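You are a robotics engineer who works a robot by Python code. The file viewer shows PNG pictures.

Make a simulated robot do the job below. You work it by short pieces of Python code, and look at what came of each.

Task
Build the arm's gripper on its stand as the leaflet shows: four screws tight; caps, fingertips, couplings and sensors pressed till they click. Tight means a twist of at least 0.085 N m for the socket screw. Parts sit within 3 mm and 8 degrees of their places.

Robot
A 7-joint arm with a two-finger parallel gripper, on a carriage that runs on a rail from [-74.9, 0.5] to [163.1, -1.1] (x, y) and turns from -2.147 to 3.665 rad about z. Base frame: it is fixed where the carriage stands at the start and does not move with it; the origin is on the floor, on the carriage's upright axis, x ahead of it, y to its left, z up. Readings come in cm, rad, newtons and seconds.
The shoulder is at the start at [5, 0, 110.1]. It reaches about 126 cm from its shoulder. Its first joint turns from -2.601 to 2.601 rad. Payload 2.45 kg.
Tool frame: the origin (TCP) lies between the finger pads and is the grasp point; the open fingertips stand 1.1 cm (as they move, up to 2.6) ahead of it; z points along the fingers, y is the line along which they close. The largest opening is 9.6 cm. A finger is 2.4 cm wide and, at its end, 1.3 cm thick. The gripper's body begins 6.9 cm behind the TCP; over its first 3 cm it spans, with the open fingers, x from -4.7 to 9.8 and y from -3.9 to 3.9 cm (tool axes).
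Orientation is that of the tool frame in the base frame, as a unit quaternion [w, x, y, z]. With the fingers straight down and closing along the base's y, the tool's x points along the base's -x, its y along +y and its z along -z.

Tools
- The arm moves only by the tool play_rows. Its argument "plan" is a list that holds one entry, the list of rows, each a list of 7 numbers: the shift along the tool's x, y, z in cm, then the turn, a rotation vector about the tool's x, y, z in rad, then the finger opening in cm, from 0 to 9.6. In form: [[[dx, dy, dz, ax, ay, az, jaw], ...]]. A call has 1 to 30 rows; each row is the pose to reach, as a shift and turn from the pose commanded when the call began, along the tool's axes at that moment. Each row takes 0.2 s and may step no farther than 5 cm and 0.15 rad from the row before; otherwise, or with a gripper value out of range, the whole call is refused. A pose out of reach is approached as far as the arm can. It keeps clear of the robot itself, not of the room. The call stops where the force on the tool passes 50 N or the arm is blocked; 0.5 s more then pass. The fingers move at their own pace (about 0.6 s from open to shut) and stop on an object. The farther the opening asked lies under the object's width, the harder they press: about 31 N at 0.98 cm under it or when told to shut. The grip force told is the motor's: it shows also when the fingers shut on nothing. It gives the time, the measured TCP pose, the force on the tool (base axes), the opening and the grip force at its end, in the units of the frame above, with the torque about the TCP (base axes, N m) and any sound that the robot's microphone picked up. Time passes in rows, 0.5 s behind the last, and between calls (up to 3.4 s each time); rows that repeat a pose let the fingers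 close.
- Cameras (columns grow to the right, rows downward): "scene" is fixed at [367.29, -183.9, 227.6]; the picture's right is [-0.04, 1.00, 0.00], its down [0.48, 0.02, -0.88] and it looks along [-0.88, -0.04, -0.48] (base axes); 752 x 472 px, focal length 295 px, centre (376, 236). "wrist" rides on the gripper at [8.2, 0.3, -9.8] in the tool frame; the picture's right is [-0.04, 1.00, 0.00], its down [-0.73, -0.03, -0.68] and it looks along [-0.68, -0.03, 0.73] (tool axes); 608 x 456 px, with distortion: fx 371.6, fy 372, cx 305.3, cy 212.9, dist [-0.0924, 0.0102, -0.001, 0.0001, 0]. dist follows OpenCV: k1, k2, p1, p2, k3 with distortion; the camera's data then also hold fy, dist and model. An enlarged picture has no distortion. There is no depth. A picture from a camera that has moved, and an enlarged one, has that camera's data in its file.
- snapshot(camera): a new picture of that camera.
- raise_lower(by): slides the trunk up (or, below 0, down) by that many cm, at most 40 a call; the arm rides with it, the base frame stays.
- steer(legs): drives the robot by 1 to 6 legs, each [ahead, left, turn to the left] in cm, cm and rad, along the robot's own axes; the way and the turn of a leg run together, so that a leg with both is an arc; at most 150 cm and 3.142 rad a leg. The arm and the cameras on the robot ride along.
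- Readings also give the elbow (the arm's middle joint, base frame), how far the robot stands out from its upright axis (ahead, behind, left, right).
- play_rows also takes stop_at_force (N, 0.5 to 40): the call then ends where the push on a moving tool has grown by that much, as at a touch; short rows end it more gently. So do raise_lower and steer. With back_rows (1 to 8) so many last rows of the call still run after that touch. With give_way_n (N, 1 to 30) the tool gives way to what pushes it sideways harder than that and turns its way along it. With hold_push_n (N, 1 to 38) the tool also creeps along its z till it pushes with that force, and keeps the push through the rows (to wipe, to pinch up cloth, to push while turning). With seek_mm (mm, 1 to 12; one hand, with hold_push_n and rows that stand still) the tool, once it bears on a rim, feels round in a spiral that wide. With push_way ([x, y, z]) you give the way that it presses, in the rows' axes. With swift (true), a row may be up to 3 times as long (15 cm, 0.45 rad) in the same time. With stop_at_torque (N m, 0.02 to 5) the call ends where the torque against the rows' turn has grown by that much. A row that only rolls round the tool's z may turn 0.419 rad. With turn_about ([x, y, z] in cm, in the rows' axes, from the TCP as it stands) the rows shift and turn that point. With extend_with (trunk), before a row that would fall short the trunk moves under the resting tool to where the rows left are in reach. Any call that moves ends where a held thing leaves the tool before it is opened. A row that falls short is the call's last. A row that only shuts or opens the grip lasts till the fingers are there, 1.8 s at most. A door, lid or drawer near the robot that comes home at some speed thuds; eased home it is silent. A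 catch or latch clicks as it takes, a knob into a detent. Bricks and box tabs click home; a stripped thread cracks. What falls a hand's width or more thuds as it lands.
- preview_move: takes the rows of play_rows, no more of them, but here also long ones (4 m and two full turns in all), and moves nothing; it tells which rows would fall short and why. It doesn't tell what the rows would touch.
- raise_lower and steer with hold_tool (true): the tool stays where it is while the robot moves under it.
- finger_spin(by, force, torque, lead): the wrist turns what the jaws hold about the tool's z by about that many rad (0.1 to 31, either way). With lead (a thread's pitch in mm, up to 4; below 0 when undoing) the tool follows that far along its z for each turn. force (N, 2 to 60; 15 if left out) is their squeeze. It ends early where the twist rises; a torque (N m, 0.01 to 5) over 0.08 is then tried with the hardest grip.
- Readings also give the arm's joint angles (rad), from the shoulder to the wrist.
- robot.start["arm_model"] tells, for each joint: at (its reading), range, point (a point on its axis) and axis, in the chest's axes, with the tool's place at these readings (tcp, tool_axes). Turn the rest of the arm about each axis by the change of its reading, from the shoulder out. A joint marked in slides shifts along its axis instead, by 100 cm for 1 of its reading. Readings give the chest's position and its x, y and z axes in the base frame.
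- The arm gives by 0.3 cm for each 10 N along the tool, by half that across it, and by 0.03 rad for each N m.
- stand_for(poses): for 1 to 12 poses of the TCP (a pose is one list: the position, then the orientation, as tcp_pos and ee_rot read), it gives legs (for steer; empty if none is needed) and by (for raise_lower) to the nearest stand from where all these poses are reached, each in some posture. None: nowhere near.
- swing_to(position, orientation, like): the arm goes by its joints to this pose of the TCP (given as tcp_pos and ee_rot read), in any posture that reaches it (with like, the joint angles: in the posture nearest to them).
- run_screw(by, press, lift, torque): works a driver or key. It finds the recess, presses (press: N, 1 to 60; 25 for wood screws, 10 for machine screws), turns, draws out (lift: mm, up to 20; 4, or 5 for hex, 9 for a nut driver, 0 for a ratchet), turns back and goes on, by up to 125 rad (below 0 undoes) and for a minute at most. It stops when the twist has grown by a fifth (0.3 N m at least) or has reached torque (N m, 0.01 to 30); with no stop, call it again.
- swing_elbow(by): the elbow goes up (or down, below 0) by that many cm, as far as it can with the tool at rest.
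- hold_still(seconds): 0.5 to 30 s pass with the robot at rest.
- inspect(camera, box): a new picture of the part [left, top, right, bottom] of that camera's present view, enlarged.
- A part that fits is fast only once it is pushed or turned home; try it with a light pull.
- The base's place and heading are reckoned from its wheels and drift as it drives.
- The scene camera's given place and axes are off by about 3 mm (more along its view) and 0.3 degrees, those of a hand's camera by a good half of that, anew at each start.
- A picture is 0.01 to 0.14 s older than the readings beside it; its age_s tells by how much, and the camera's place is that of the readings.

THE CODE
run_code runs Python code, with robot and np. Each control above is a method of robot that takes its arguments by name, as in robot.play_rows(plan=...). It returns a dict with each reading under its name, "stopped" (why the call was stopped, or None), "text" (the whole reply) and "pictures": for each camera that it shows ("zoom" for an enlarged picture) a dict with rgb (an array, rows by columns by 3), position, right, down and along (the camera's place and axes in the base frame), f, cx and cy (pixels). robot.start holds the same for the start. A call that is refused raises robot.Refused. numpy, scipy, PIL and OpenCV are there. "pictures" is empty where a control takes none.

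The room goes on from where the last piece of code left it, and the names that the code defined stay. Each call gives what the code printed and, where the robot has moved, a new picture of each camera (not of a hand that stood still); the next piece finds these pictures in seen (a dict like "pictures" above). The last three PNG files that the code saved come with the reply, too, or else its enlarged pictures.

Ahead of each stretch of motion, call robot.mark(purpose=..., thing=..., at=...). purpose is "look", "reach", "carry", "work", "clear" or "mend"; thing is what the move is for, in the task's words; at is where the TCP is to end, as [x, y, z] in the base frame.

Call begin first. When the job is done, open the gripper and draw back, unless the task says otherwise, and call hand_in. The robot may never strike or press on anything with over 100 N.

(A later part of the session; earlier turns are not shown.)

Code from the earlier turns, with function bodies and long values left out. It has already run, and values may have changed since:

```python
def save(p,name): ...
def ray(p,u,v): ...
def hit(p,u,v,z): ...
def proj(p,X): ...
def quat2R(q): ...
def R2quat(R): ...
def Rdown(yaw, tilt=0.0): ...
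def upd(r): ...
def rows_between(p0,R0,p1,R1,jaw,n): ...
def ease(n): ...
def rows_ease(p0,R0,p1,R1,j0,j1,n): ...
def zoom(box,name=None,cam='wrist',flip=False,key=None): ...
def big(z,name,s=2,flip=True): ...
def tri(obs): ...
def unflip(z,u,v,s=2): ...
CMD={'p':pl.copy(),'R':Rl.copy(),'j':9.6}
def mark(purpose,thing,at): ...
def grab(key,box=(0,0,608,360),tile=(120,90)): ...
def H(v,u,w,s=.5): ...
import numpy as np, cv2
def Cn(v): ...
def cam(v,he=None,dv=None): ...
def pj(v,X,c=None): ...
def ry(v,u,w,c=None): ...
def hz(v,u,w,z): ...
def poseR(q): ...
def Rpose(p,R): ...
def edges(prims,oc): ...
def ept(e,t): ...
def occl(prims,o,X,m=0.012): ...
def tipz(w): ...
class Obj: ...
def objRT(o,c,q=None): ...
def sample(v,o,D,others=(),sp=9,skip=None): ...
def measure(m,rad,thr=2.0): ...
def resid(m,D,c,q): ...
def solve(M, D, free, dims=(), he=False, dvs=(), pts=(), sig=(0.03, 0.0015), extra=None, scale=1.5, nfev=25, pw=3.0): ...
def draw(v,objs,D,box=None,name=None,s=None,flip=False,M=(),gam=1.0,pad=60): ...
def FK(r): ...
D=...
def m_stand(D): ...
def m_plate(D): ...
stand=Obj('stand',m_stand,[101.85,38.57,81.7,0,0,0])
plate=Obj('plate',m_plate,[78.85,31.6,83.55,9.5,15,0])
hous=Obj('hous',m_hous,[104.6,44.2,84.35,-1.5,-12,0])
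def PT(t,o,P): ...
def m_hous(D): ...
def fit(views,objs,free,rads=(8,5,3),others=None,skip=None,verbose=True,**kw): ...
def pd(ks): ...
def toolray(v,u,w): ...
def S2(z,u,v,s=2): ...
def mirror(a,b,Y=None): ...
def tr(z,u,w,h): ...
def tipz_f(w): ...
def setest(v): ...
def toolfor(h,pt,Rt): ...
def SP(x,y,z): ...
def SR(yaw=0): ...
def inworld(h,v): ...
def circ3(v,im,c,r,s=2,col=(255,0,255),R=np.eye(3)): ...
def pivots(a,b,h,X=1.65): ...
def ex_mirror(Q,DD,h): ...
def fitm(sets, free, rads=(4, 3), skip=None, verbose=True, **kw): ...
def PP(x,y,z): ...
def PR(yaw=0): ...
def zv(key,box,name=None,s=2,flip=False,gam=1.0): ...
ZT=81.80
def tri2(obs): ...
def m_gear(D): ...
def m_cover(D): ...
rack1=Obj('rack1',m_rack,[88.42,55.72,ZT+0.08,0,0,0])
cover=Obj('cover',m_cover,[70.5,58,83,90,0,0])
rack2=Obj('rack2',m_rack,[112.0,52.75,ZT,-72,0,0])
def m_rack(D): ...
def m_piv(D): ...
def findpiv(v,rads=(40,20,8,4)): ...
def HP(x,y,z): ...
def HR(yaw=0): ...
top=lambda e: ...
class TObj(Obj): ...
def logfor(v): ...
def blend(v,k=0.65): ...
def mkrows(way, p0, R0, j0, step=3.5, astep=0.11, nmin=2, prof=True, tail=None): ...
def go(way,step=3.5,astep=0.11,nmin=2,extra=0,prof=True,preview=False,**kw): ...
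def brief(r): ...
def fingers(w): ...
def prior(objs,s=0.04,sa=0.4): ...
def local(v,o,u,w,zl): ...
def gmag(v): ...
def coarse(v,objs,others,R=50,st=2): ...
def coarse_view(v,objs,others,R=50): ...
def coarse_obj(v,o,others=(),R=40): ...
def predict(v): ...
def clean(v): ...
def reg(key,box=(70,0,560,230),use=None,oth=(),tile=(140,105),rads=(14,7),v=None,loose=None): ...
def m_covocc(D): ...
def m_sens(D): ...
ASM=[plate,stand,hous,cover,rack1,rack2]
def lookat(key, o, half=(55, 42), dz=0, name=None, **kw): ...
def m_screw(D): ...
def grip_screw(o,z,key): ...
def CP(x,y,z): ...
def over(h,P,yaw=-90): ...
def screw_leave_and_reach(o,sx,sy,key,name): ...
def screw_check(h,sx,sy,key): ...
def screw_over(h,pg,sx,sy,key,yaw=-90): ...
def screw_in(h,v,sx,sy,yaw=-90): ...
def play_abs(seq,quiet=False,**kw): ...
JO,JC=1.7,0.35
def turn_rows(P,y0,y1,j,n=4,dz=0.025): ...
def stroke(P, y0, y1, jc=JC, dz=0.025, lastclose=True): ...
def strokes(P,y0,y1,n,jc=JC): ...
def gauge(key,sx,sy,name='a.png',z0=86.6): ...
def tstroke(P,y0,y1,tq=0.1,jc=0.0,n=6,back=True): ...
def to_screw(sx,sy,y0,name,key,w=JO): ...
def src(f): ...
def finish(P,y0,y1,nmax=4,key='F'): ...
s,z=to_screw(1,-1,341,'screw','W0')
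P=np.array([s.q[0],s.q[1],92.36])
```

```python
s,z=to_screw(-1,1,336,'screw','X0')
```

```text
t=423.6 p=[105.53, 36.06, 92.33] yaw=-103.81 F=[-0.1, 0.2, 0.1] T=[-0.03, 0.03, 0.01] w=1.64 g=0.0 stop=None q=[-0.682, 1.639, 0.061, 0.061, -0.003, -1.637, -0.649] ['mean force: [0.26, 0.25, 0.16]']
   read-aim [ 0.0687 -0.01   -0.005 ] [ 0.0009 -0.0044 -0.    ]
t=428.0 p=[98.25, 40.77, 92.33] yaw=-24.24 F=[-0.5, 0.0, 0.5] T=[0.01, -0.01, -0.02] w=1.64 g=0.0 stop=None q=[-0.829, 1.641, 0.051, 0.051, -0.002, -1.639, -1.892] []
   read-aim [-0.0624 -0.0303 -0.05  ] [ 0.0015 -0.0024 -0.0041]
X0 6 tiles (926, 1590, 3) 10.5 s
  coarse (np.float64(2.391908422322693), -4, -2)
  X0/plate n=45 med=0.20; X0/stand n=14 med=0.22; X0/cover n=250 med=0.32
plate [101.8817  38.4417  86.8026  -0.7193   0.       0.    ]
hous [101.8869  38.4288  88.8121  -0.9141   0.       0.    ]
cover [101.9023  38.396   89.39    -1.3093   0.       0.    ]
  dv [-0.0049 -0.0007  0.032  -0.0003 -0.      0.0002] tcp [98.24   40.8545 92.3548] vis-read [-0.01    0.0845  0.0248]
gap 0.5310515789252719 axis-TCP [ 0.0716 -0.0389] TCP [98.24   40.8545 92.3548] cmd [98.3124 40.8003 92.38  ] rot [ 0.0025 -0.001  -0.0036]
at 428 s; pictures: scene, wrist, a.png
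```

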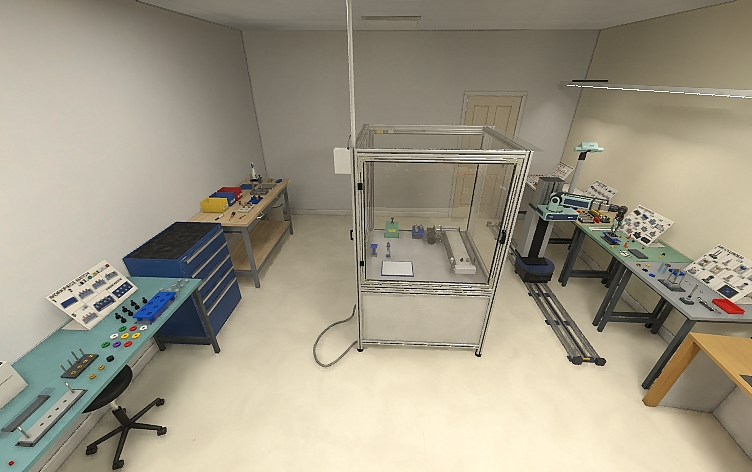

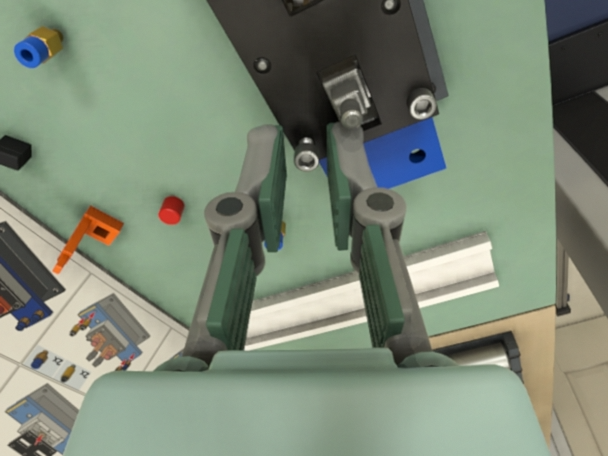

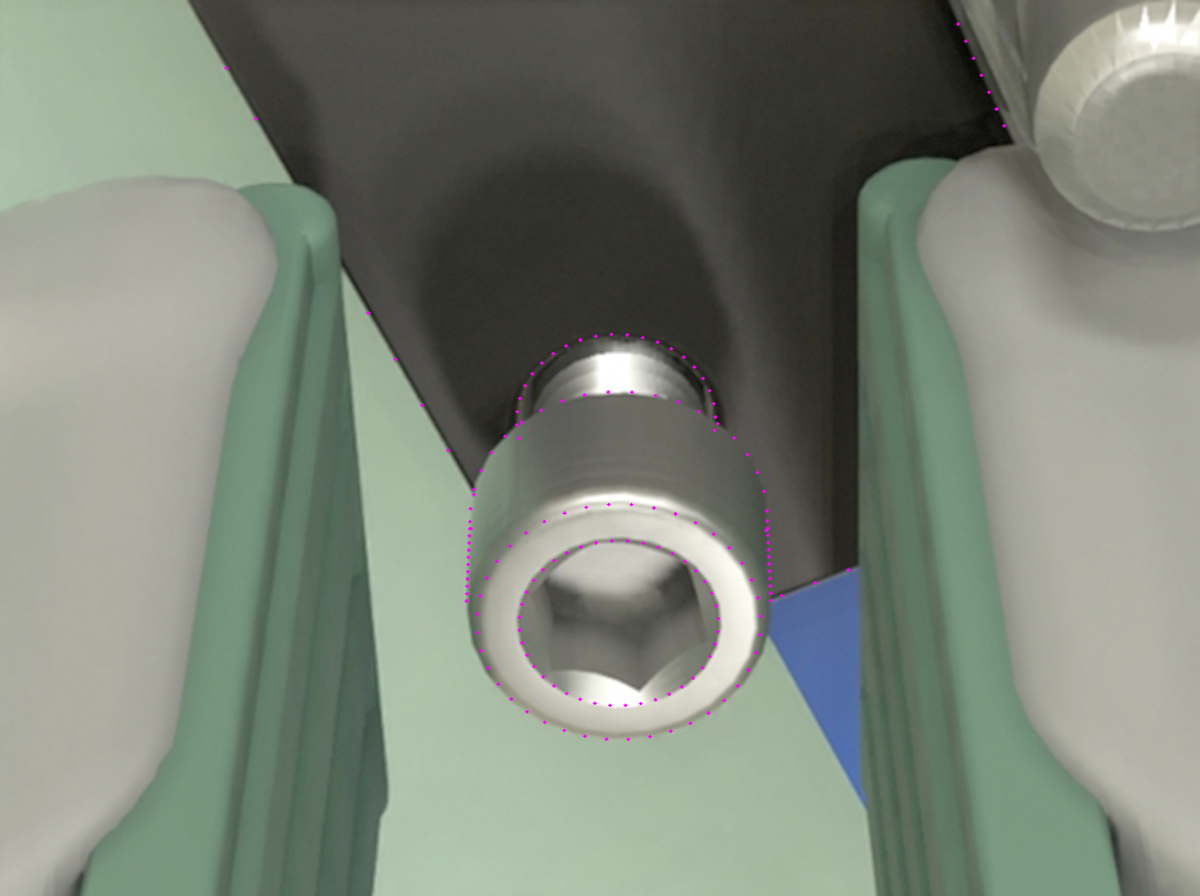

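```python
z5=zv('X0',[300,55,400,150],'a.png',gam=.7)
print(rack2.q,rack1.q)
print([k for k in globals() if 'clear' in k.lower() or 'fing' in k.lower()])
```

```text
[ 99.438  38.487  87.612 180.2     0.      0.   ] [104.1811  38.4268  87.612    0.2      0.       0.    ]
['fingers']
at 428 s; pictures: a.png
```

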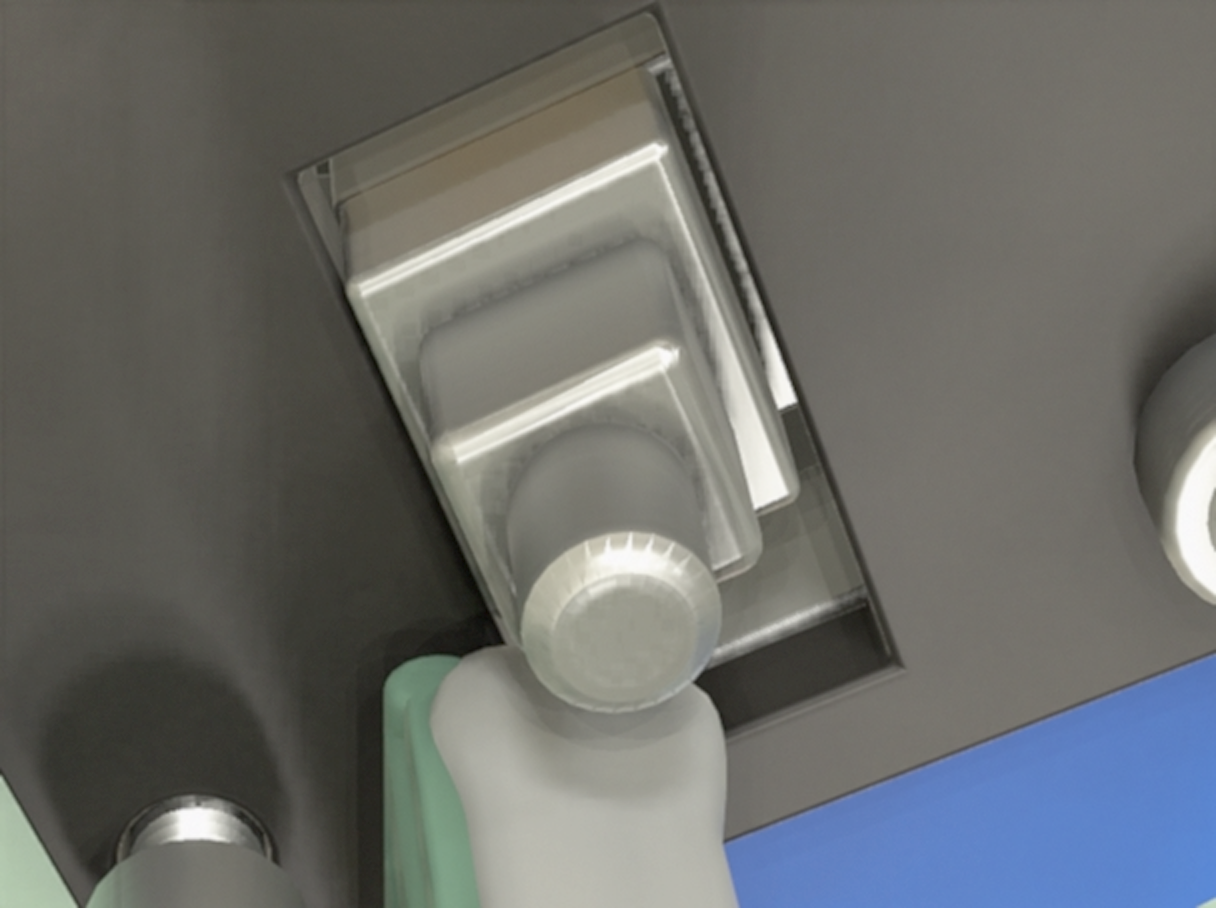

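```python
blend(z,0.7)
P=np.array([s.q[0],s.q[1],92.37]); print(P,CMD['p'])
mark('work','screw',P)
r=play_abs([(P,Rdown(335),JO),(P,Rdown(335),JC)]+turn_rows(P,335,257,JC))
r=strokes(P,335,257,8)
s1,z1=gauge('X1',-1,1,z0=86.6)
```

```text
est-cmd [-0.0724  0.0542 -0.0252] [ 0.0025 -0.001  -0.0036]
[98.3116 40.8156 92.37  ] [98.2617 40.8382 92.3624]
t=430.3 p=[98.29, 40.64, 92.27] yaw=-103.07 F=[-0.5, 1.2, 0.5] T=[-0.01, -0.02, 0.01] w=0.96 g=16.9 stop=None q=[-0.827, 1.641, 0.051, 0.051, -0.002, -1.641, -0.517] []
t=437.2 p=[98.27, 40.6, 92.32] yaw=-103.07 F=[-0.7, -0.5, -0.9] T=[0.01, -0.01, 0.02] w=0.99 g=16.3 stop=None q=[-0.827, 1.641, 0.051, 0.051, -0.002, -1.642, -0.517] []
t=444.1 p=[98.29, 40.64, 92.35] yaw=-103.07 F=[0.6, -2.1, 0.7] T=[-0.05, -0.01, 0.02] w=0.99 g=21.4 stop=None q=[-0.827, 1.641, 0.051, 0.051, -0.002, -1.644, -0.518] []
t=451.4 p=[98.3, 40.68, 92.32] yaw=-102.75 F=[-3.4, 0.4, 0.1] T=[-0.01, 0.05, 0.06] w=0.99 g=20.6 stop=None q=[-0.827, 1.641, 0.051, 0.051, -0.002, -1.642, -0.522] []
t=458.4 p=[98.29, 40.63, 92.3] yaw=-102.91 F=[-1.5, -1.7, 0.2] T=[-0.07, 0.02, 0.03] w=0.99 g=15.6 stop=None q=[-0.827, 1.641, 0.051, 0.051, -0.002, -1.642, -0.518] []
X1 6 tiles (838, 1258, 3) 9.1 s
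  coarse (np.float64(2.0604280770528223), 0, 6)
  X1/plate n=135 med=0.34; X1/hous n=241 med=0.57; X1/cover n=322 med=0.78
  dv [-0.1143 -0.0455 -0.0057 -0.0003  0.0013  0.0003] tcp [98.2825 40.7577 92.3149] vis-read [-0.0075  0.1277  0.0149]
gap under head 0.33956787555177925 axis-TCP [0.0267 0.0546] TCP z 92.31493506581226 cmd [98.3116 40.8156 92.345 ]
at 458 s; pictures: scene, wrist, a.png
```

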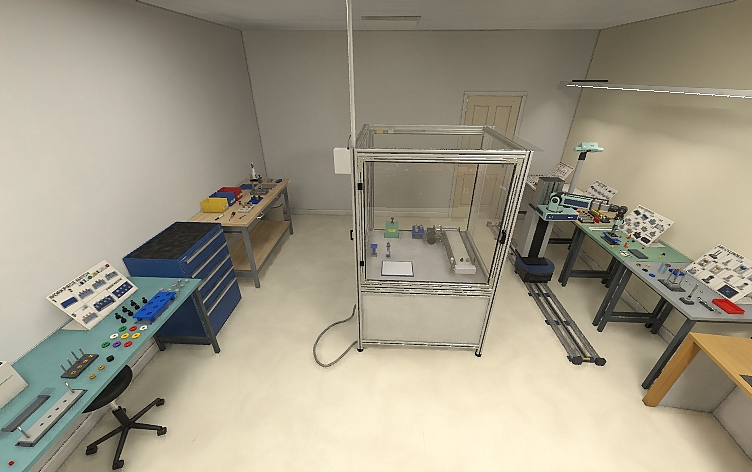

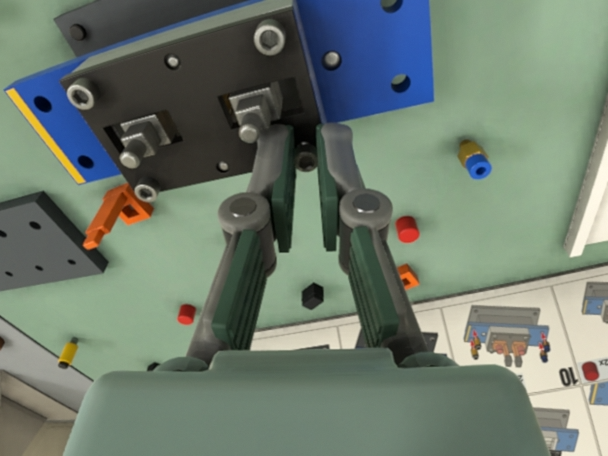

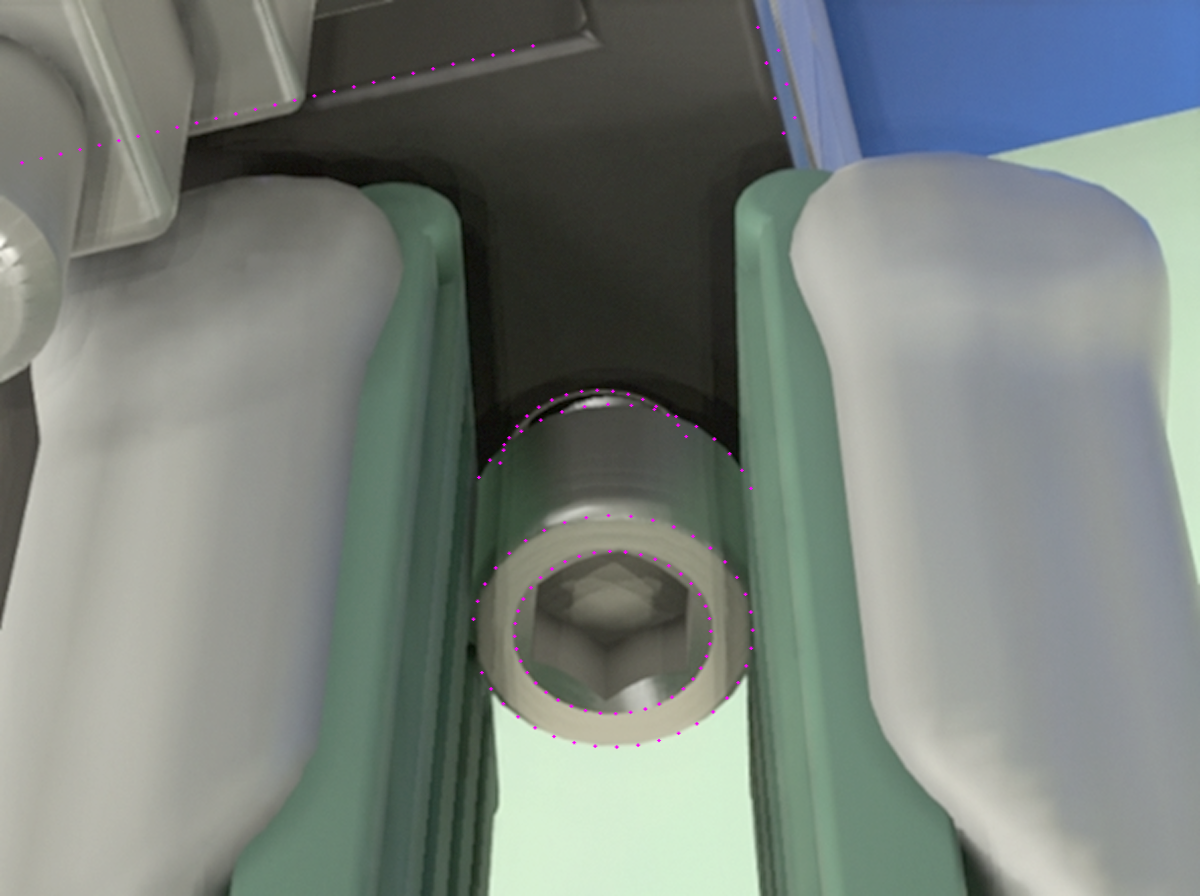

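```python
r=strokes(P,335,257,14)
s1,z1=gauge('X2',-1,1,z0=86.3)
```

```text
t=465.7 p=[98.39, 40.62, 92.57] yaw=-103.24 F=[0.4, 0.4, 3.2] T=[0.0, 0.0, 0.01] w=0.96 g=20.5 stop=None q=[-0.827, 1.642, 0.051, 0.051, 0.0, -1.646, -0.515] []
t=472.6 p=[98.35, 40.62, 92.31] yaw=-103.24 F=[-3.3, -3.1, -0.6] T=[-0.04, 0.02, 0.01] w=0.96 g=20.1 stop=None q=[-0.826, 1.641, 0.051, 0.051, 0.0, -1.642, -0.517] []
t=479.9 p=[98.41, 40.57, 92.38] yaw=-102.91 F=[-1.7, 0.5, 3.3] T=[0.0, 0.07, -0.01] w=0.87 g=13.1 stop=None q=[-0.827, 1.642, 0.051, 0.051, -0.002, -1.642, -0.52] []
t=486.7 p=[98.36, 40.68, 92.41] yaw=-103.24 F=[0.2, -1.4, 3.7] T=[-0.02, -0.03, 0.01] w=0.87 g=16.8 stop=None q=[-0.829, 1.642, 0.051, 0.051, -0.003, -1.641, -0.515] []
t=494.2 p=[98.36, 40.76, 92.28] yaw=-102.75 F=[-0.4, 1.1, -1.2] T=[0.01, 0.02, 0.0] w=1.0 g=15.9 stop=None q=[-0.827, 1.641, 0.051, 0.051, -0.002, -1.637, -0.522] []
t=501.0 p=[98.26, 40.64, 92.57] yaw=-103.07 F=[-2.6, 0.3, 2.3] T=[0.04, 0.04, 0.01] w=0.88 g=20.0 stop=None q=[-0.827, 1.641, 0.051, 0.051, -0.002, -1.639, -0.517] []
t=508.3 p=[98.28, 40.62, 92.57] yaw=-102.82 F=[-0.7, 0.9, -0.1] T=[0.01, 0.0, -0.01] w=0.88 g=18.9 stop=None q=[-0.826, 1.642, 0.051, 0.051, 0.0, -1.642, -0.524] []
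X2 6 tiles (838, 1258, 3) 10.0 s
  coarse (np.float64(2.164516324950769), 4, 4)
  X2/plate n=132 med=0.28; X2/hous n=236 med=0.69; X2/cover n=323 med=0.71
  dv [ 0.0418  0.0132 -0.1062  0.0004  0.0006 -0.0024] tcp [98.2923 40.7829 92.378 ] vis-read [ 0.0123  0.1629 -0.192 ]
gap under head 0.05791192439180293 axis-TCP [0.0174 0.0294] TCP z 92.37804079500859 cmd [98.3116 40.8156 92.345 ]
at 508 s; pictures: scene, wrist, a.png
```

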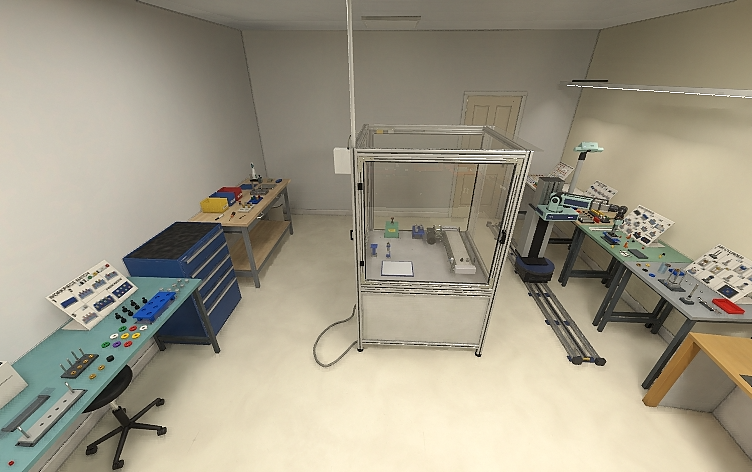

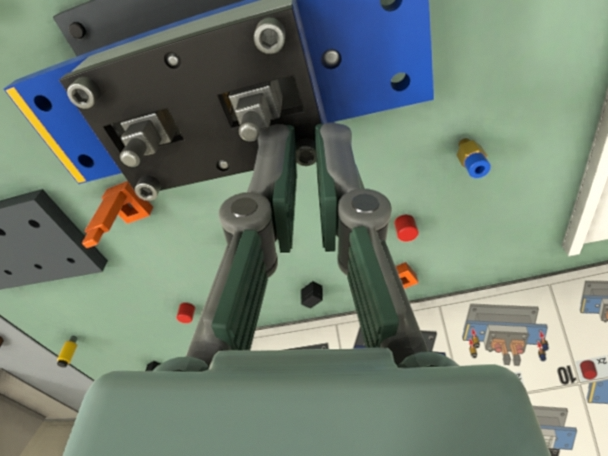

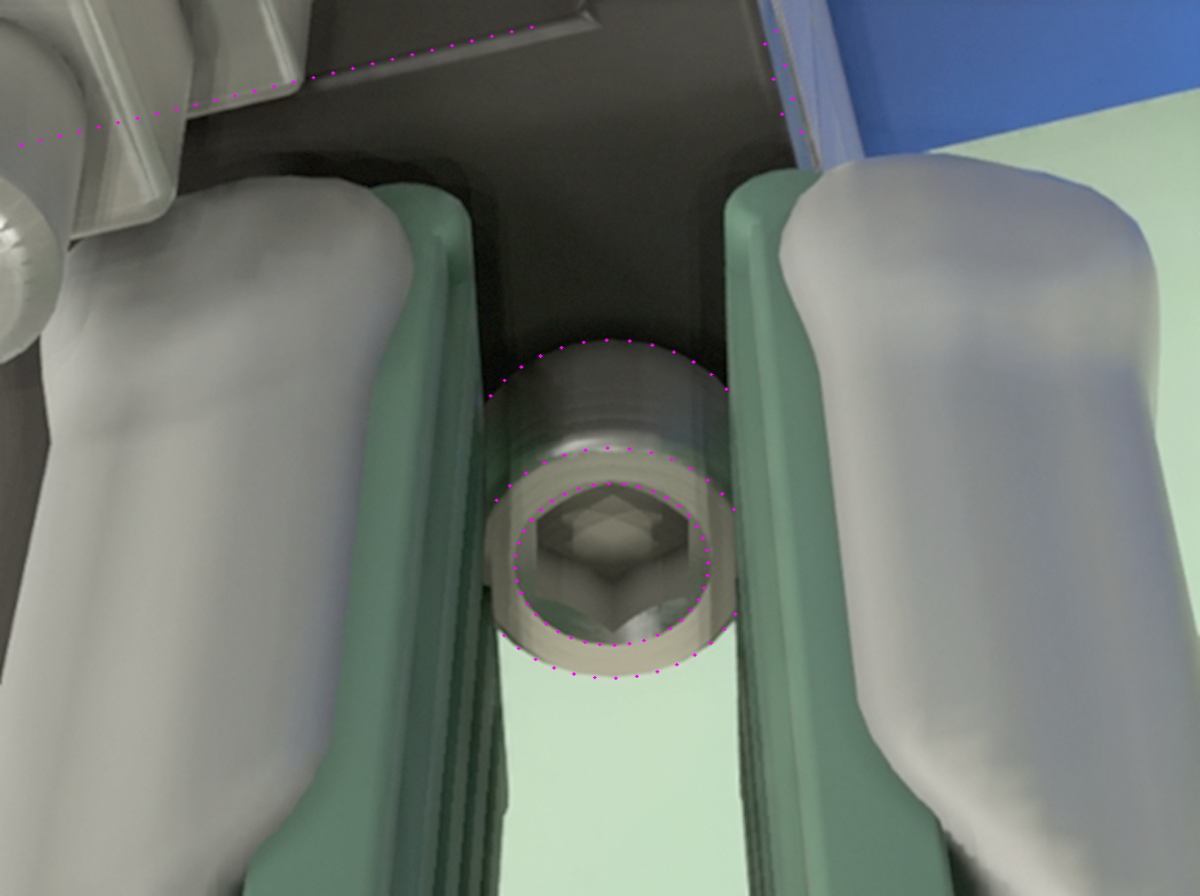

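```python
for i in range(3):
    r=strokes(P,335,257,1,jc=0.0)
    z4=zv('X2',[275,125,335,170],'a%d.png'%i,s=1,gam=.7)
    if r['stopped'] or abs(r['wrist_torque'][2])>0.045: break
```

```text
t=511.9 p=[98.27, 40.61, 92.55] yaw=-102.82 F=[-1.4, -0.2, 0.3] T=[-0.03, 0.0, 0.01] w=0.96 g=31.0 stop=None q=[-0.827, 1.641, 0.051, 0.051, -0.002, -1.644, -0.522] []
t=515.6 p=[98.31, 40.69, 92.55] yaw=-102.75 F=[-2.2, -0.3, 0.2] T=[-0.02, 0.04, 0.2] w=0.93 g=31.0 stop=None q=[-0.827, 1.641, 0.051, 0.051, 0.0, -1.646, -0.524] []
at 516 s; pictures: scene, wrist, a0.png, a1.png
```

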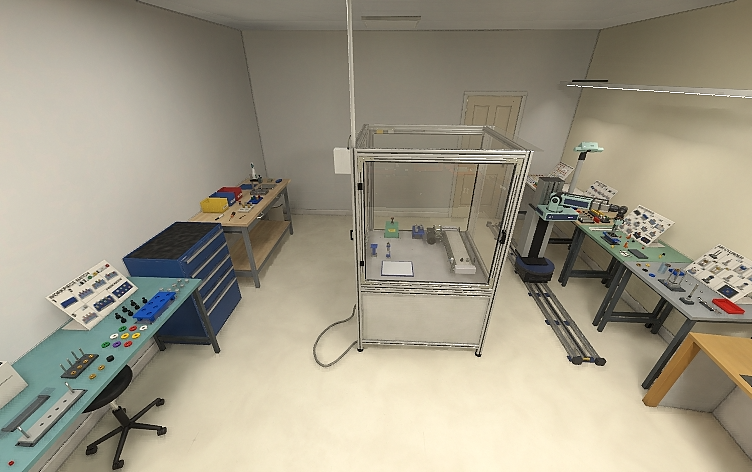

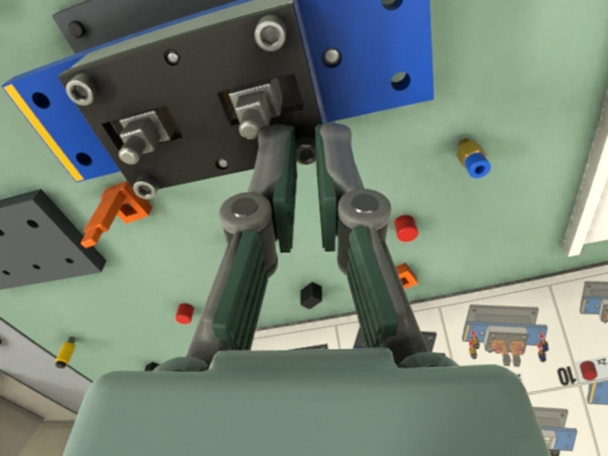

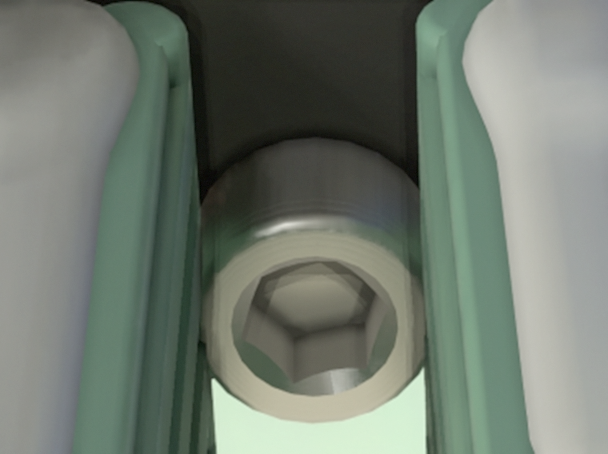

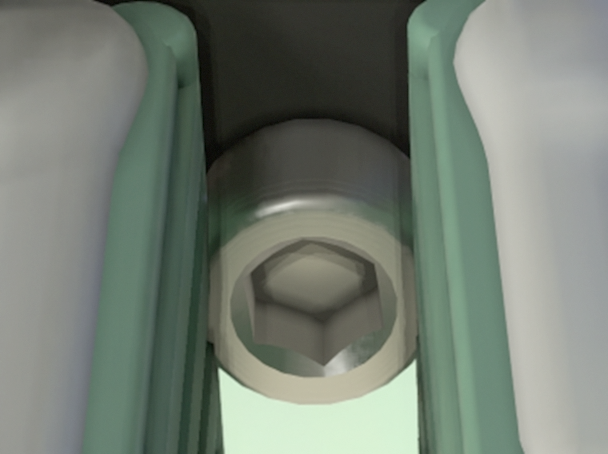

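```python
v=reg('X3',box=(0,0,460,210),use=[plate,hous,stand,cover],loose=[],tile=(160,120),rads=(10,5))
zo2=zv('X3',[65,172,165,252],'a.png',gam=.8)
zc1=zv('X3',[435,125,515,190],'b.png',gam=.8)
zr1=zv('X3',[372,205,440,258],None); zk1=zv('X3',[280,272,344,320],None); zr2=zv('X3',[155,290,215,335],None); zs2=zv('X3',[35,328,99,376],None)
save(np.vstack([np.hstack([zr1['rgb'][:456],zk1['rgb'][:456]]),np.hstack([zr2['rgb'][:456],zs2['rgb'][:456]])]) if all(a['rgb'].shape==zr1['rgb'].shape for a in (zk1,zr2,zs2)) else np.hstack([cv2.resize(a['rgb'],(400,300)) for a in (zr1,zk1,zr2,zs2)]),'c.png')
```

```text
X3 8 tiles (900, 1913, 3) 10.0 s
  coarse (np.float64(2.11102959947535), 0, -2)
  X3/plate n=257 med=0.47; X3/hous n=236 med=0.68; X3/stand n=24 med=0.39; X3/cover n=452 med=0.83
  dv [-0.0229  0.0835 -0.0696 -0.     -0.0005  0.0016] tcp [98.3059 40.8617 92.3766] vis-read [-0.0041  0.1717 -0.1734]
at 516 s; pictures: a.png, b.png, c.png
```

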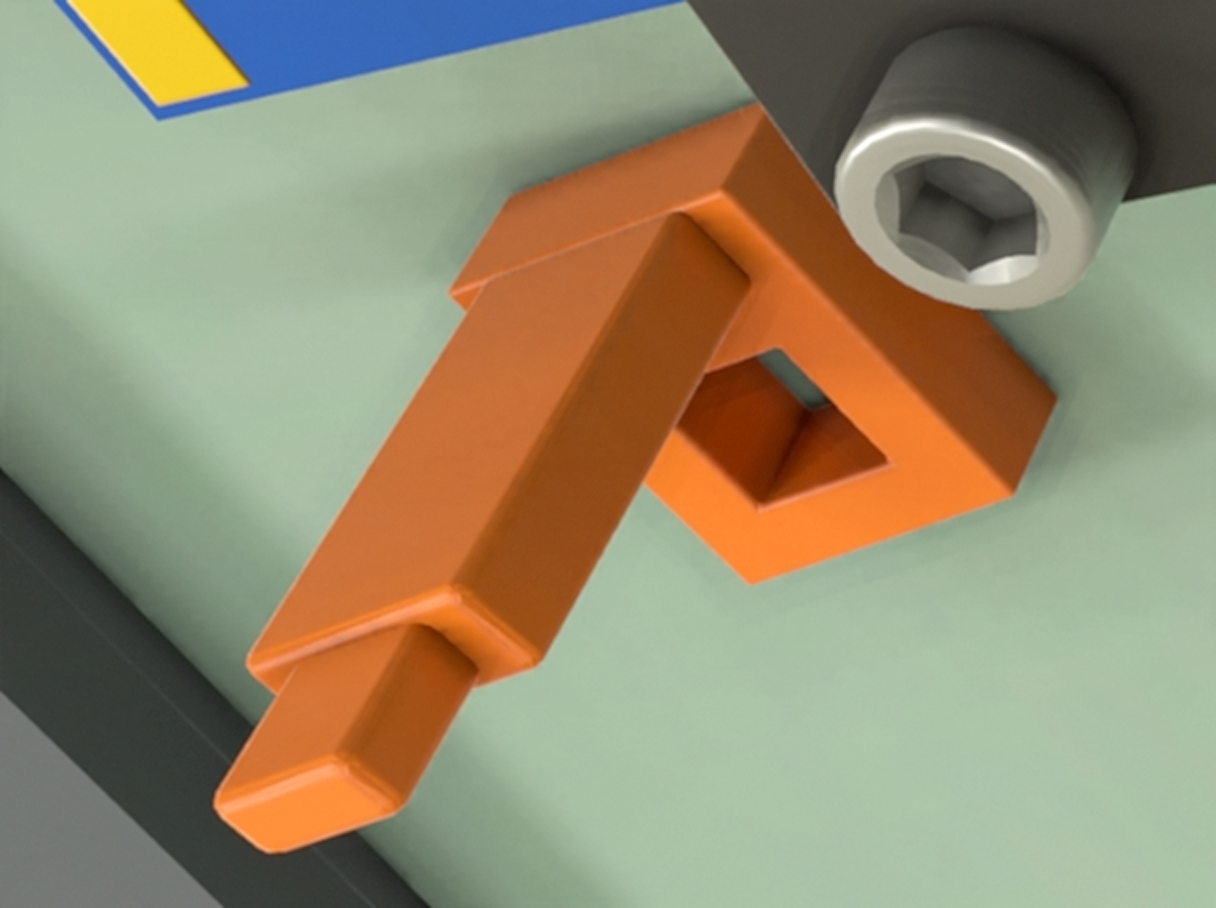

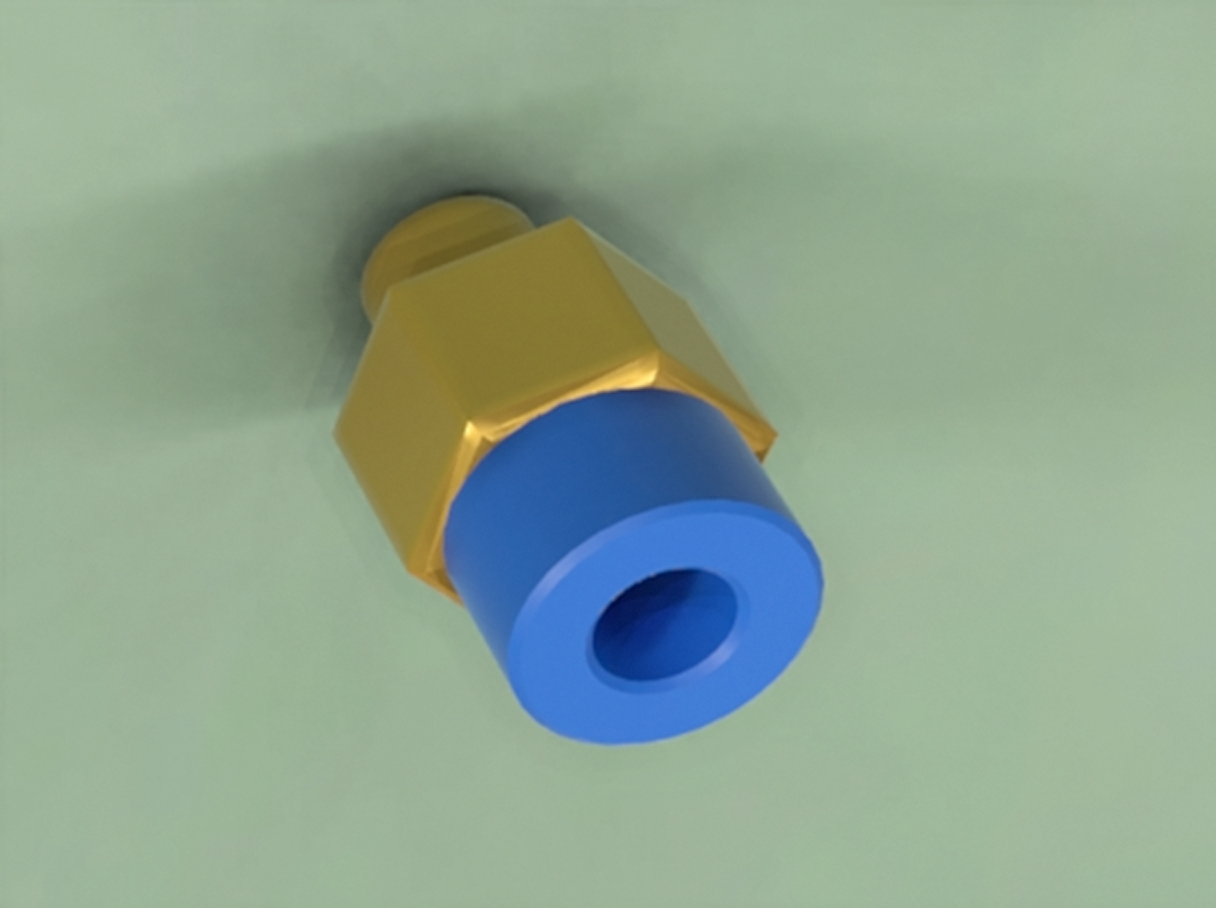

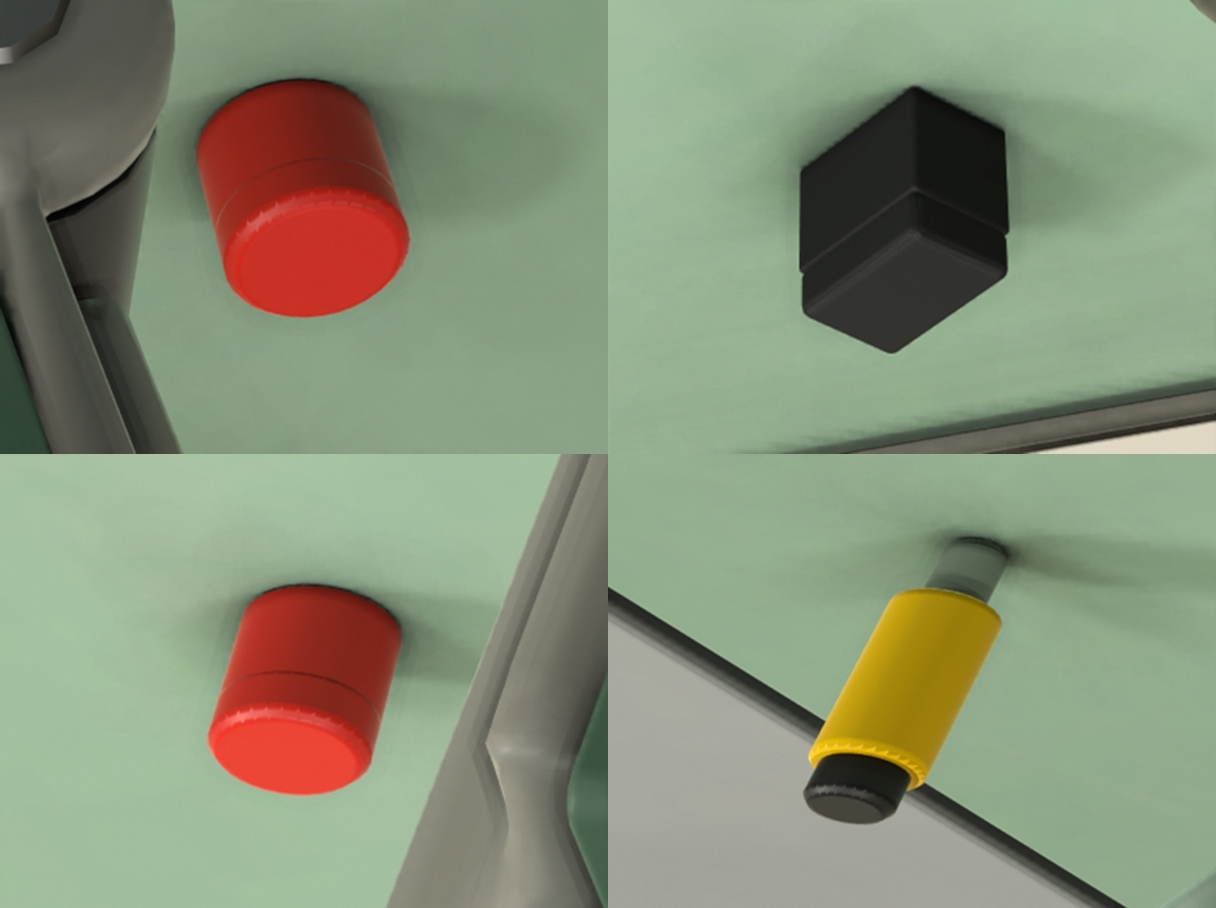

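```python
def vert(v,base,top):
    # point on table + height of a point straight above it
    A=hz(*S2(v,*base),ZT); o,d=ry(*S2(v,*top)); t=((A[:2]-o[:2])@d[:2])/(d[:2]@d[:2]); B=o+t*d; return A,B
A,B=vert(zo2,(760,104),(722,195)); print(A,B)
A,B=vert(zo2,(512,198),(450,293)); print(A,B)
A,B=vert(zo2,(1058,399),(1012,494)); print(A,B); zf=B[2]
for n,p in dict(c0=(722,195),c1=(450,293),c2=(1012,494),c3=(753,584),h0=(780,347),h1=(893,464),h2=(760,511),u0=(680,212),u1=(484,287),u2=(751,280)).items(): print(n,hz(*S2(zo2,*p),zf))
U0=hz(*S2(zo2,680,212),zf)
o,d=ry(*S2(zo2,457,592)); t=((U0[:2]-o[:2])@d[:2])/(d[:2]@d[:2]); zs=(o+t*d)[2]; print('shoulder',o+t*d)
for n,p in dict(s1=(247,660),s2=(543,662),t0=(415,623),t1=(295,668),t2=(477,668)).items(): print(n,hz(*S2(zo2,*p),zs))
U0=hz(*S2(zo2,418,623),zs)
o,d=ry(*S2(zo2,338,762)); t=((U0[:2]-o[:2])@d[:2])/(d[:2]@d[:2]); print('top',o+t*d)
print('black'); 
for b,t in [((915-608,86),(915-608,232)),((800-608,170),(802-608,315)),((1005-608,132),(1008-608,275))]:
    print(vert(zk1,[2*x for x in b],[2*x for x in t]))
```

```text
[112.4641  44.8121  81.8   ] [112.4187  44.8735  82.6619]
[114.4565  45.0696  81.8   ] [114.4579  45.0674  82.7558]
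[111.9666  47.5393  81.8   ] [111.9747  47.5306  82.75  ]
c0 [112.346   44.8198  82.75  ]
c1 [114.4633  45.071   82.75  ]
c2 [111.9747  47.5306  82.75  ]
c3 [114.1031  47.8175  82.75  ]
h0 [112.7141  46.0056  82.75  ]
h1 [112.5826  47.0897  82.75  ]
h2 [113.6676  47.2362  82.75  ]
u0 [112.676   44.8709  82.75  ]
u1 [114.2257  45.0835  82.75  ]
u2 [112.5697  45.4676  82.75  ]
shoulder [112.6672  44.8829  86.1059]
s1 [114.1559  45.0425  86.1059]
s2 [112.5444  45.4911  86.1059]
t0 [113.0482  45.0332  86.1059]
t1 [113.9352  45.1685  86.1059]
t2 [112.9364  45.4362  86.1059]
top [113.0235  45.0493  87.1681]
black
(array([102.601 ,  59.3187,  81.8   ]), array([102.6256,  59.3127,  83.4751]))
(array([104.0394,  60.344 ,  81.8   ]), array([104.0058,  60.3535,  83.4743]))
(array([101.9286,  60.2626,  81.8   ]), array([101.9561,  60.2569,  83.4466]))
at 516 s; pictures: none, as the robot has not moved
```

```python
D.update(ox0=1.07,ox1=1.69,oy=1.07,oh=0.95,ohw=0.53,oux0=1.07,oux1=1.68,ouy=0.77,ouz=4.3,otx0=1.17,otx1=1.58,oty=0.45,otz=5.36)
def m_or(D): return [('box',-D['ox0'],D['ox1'],-D['oy'],D['oy'],0,D['oh']),('rect',-D['ohw'],D['ohw'],-D['ohw'],D['ohw'],D['oh']),
   ('box',D['oux0'],D['oux1'],-D['ouy'],D['ouy'],D['oh'],D['ouz']),('box',D['otx0'],D['otx1'],-D['oty'],D['oty'],D['ouz'],D['otz'])]
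print(m_cover(D) if 'm_cover' in globals() else cover.model(D))
or2=Obj('or2',m_or,[113.19,46.62,ZT,-82.2,0,0])
scr=[Obj('s%d'%i,m_screw,[*PP(sx*3.6,sy*2.325,0)[:2],89.39-D['ssl'],0,0,0]) for i,(sx,sy) in enumerate([(1,1),(-1,-1),(1,-1),(-1,1)])]
draw(zo2,[or2],D,name='a.png',box=(0,0,999,999),gam=.8)
```

```text
[('box', -4.495, 4.495, -2.895, 2.895, np.float64(-0.5564450669455127), 0), ('rect', np.float64(1.0067751142108272), np.float64(3.999944611228259), np.float64(-0.7178844739081502), np.float64(0.7178844739081502), 0), ('hole', 0, 2.325, np.float64(0.28775302431752), 0), ('hole', 3.6, 2.325, np.float64(0.3380860756440682), 0), ('hole', 3.6, -2.325, np.float64(0.3380860756440682), 0), ('rect', np.float64(-3.999944611228259), np.float64(-1.0067751142108272), np.float64(-0.7178844739081502), np.float64(0.7178844739081502), 0), ('hole', 0, -2.325, np.float64(0.28775302431752), 0), ('hole', -3.6, 2.325, np.float64(0.3380860756440682), 0), ('hole', -3.6, -2.325, np.float64(0.3380860756440682), 0)]
at 516 s; pictures: a.png
```

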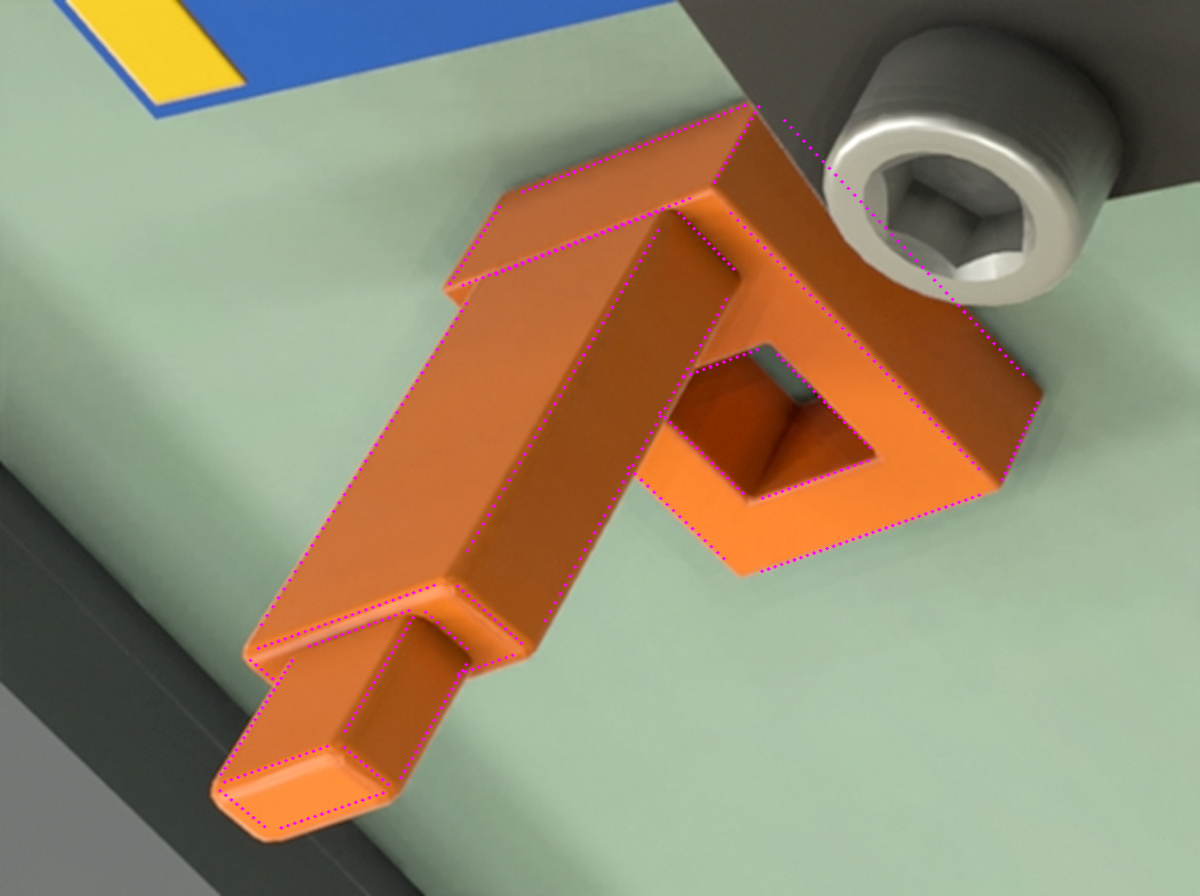

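```python
OCC=ASM+scr
od=['ox0','ox1','oy','oh','ohw','oux0','oux1','ouy','ouz','otx0','otx1','oty','otz']; D0=dict(D)
M,sd=fitm([(zo2,[or2],OCC+[or2])],{or2:[0,1,3]},rads=(5,3,3),dims=od,extra=lambda Q,DD,h:np.array([(DD[k]-D0[k])/0.03 for k in od]))
print({k:round(float(D[k]),3) for k in od})
# black
D.update(kx=0.59,ky=0.885,kz=1.67)
def m_blk(D): return [('box',-D['kx'],D['kx'],-D['ky'],D['ky'],0,D['kz'])]
blk1=Obj('blk1',m_blk,[102.98,60.30,ZT,125.5,0,0])
fitm([(zk1,[blk1],[blk1])],{blk1:[0,1,3]},rads=(6,4,3),dims=['kx','ky','kz']); print([D[k] for k in ['kx','ky','kz']])
# red
D.update(rcr=0.72,rcz=1.3)
def m_red(D): return [('cyl',0,0,D['rcr'],0,D['rcz'],0.1)]
red1=Obj('red1',m_red,[93.95,54.1,ZT,0,0,0]); red2=Obj('red2',m_red,[116.0,60.7,ZT,0,0,0])
print(coarse_obj(zr1,red1,R=60),coarse_obj(zr2,red2,R=60))
fitm([(zr1,[red1],[red1]),(zr2,[red2],[red2])],{red1:[0,1],red2:[0,1]},rads=(20,12,6,3),dims=['rcr','rcz']); print(D['rcr'],D['rcz'])
draw(zk1,[blk1],D,name='a.png',box=(100,30,500,400),gam=.5); draw(zr1,[red1],D,name='b.png',box=(100,30,500,400),gam=.8)
for b,t in [((570,217),(657,352)),((390,290),(472,424)),((334,432),(410,570)),((688,300),(777,434))]:
    for zb in (82.6,):
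        A=hz(*S2(zc1,*b),zb); o,d=ry(*S2(zc1,*t)); tt=((A[:2]-o[:2])@d[:2])/(d[:2]@d[:2]); print(A,o+tt*d)
print(hz(*S2(zc1,440,200),ZT))
```

```text
X3/or2 n=290 med=0.49
or2 [113.1829  46.6105  81.8    -82.2821   0.       0.    ]
{'ox0': 1.076, 'ox1': 1.707, 'oy': 1.09, 'oh': 0.944, 'ohw': 0.534, 'oux0': 1.026, 'oux1': 1.699, 'ouy': 0.746, 'ouz': 4.325, 'otx0': 1.139, 'otx1': 1.599, 'oty': 0.448, 'otz': 5.357}
  X3/blk1 n=125 med=0.62
blk1 [102.9798  60.2807  81.8    125.8666   0.       0.    ]
[np.float64(0.5711082978126092), np.float64(0.8773996793138386), np.float64(1.6643911269153793)]
(np.float64(1.6100771471150386), -10, -14) (np.float64(1.7026435446879054), 8, -24)
  X3/red1 n=59 med=0.48; X3/red2 n=63 med=0.48
red1 [93.9495 53.9259 81.8     0.      0.      0.    ]
red2 [115.8013  60.3439  81.8      0.       0.       0.    ]
0.793578681556702 1.3496464780160824
[89.2233 47.104  82.6   ] [89.2239 47.1043 83.7159]
[90.004  47.2919 82.6   ] [89.9919 47.2867 83.712 ]
[90.2424 48.0267 82.6   ] [90.2406 48.026  83.7168]
[88.6808 47.7011 82.6   ] [88.6805 47.701  83.6988]
[89.5336 47.4271 81.8   ]
at 516 s; pictures: a.png, b.png
```

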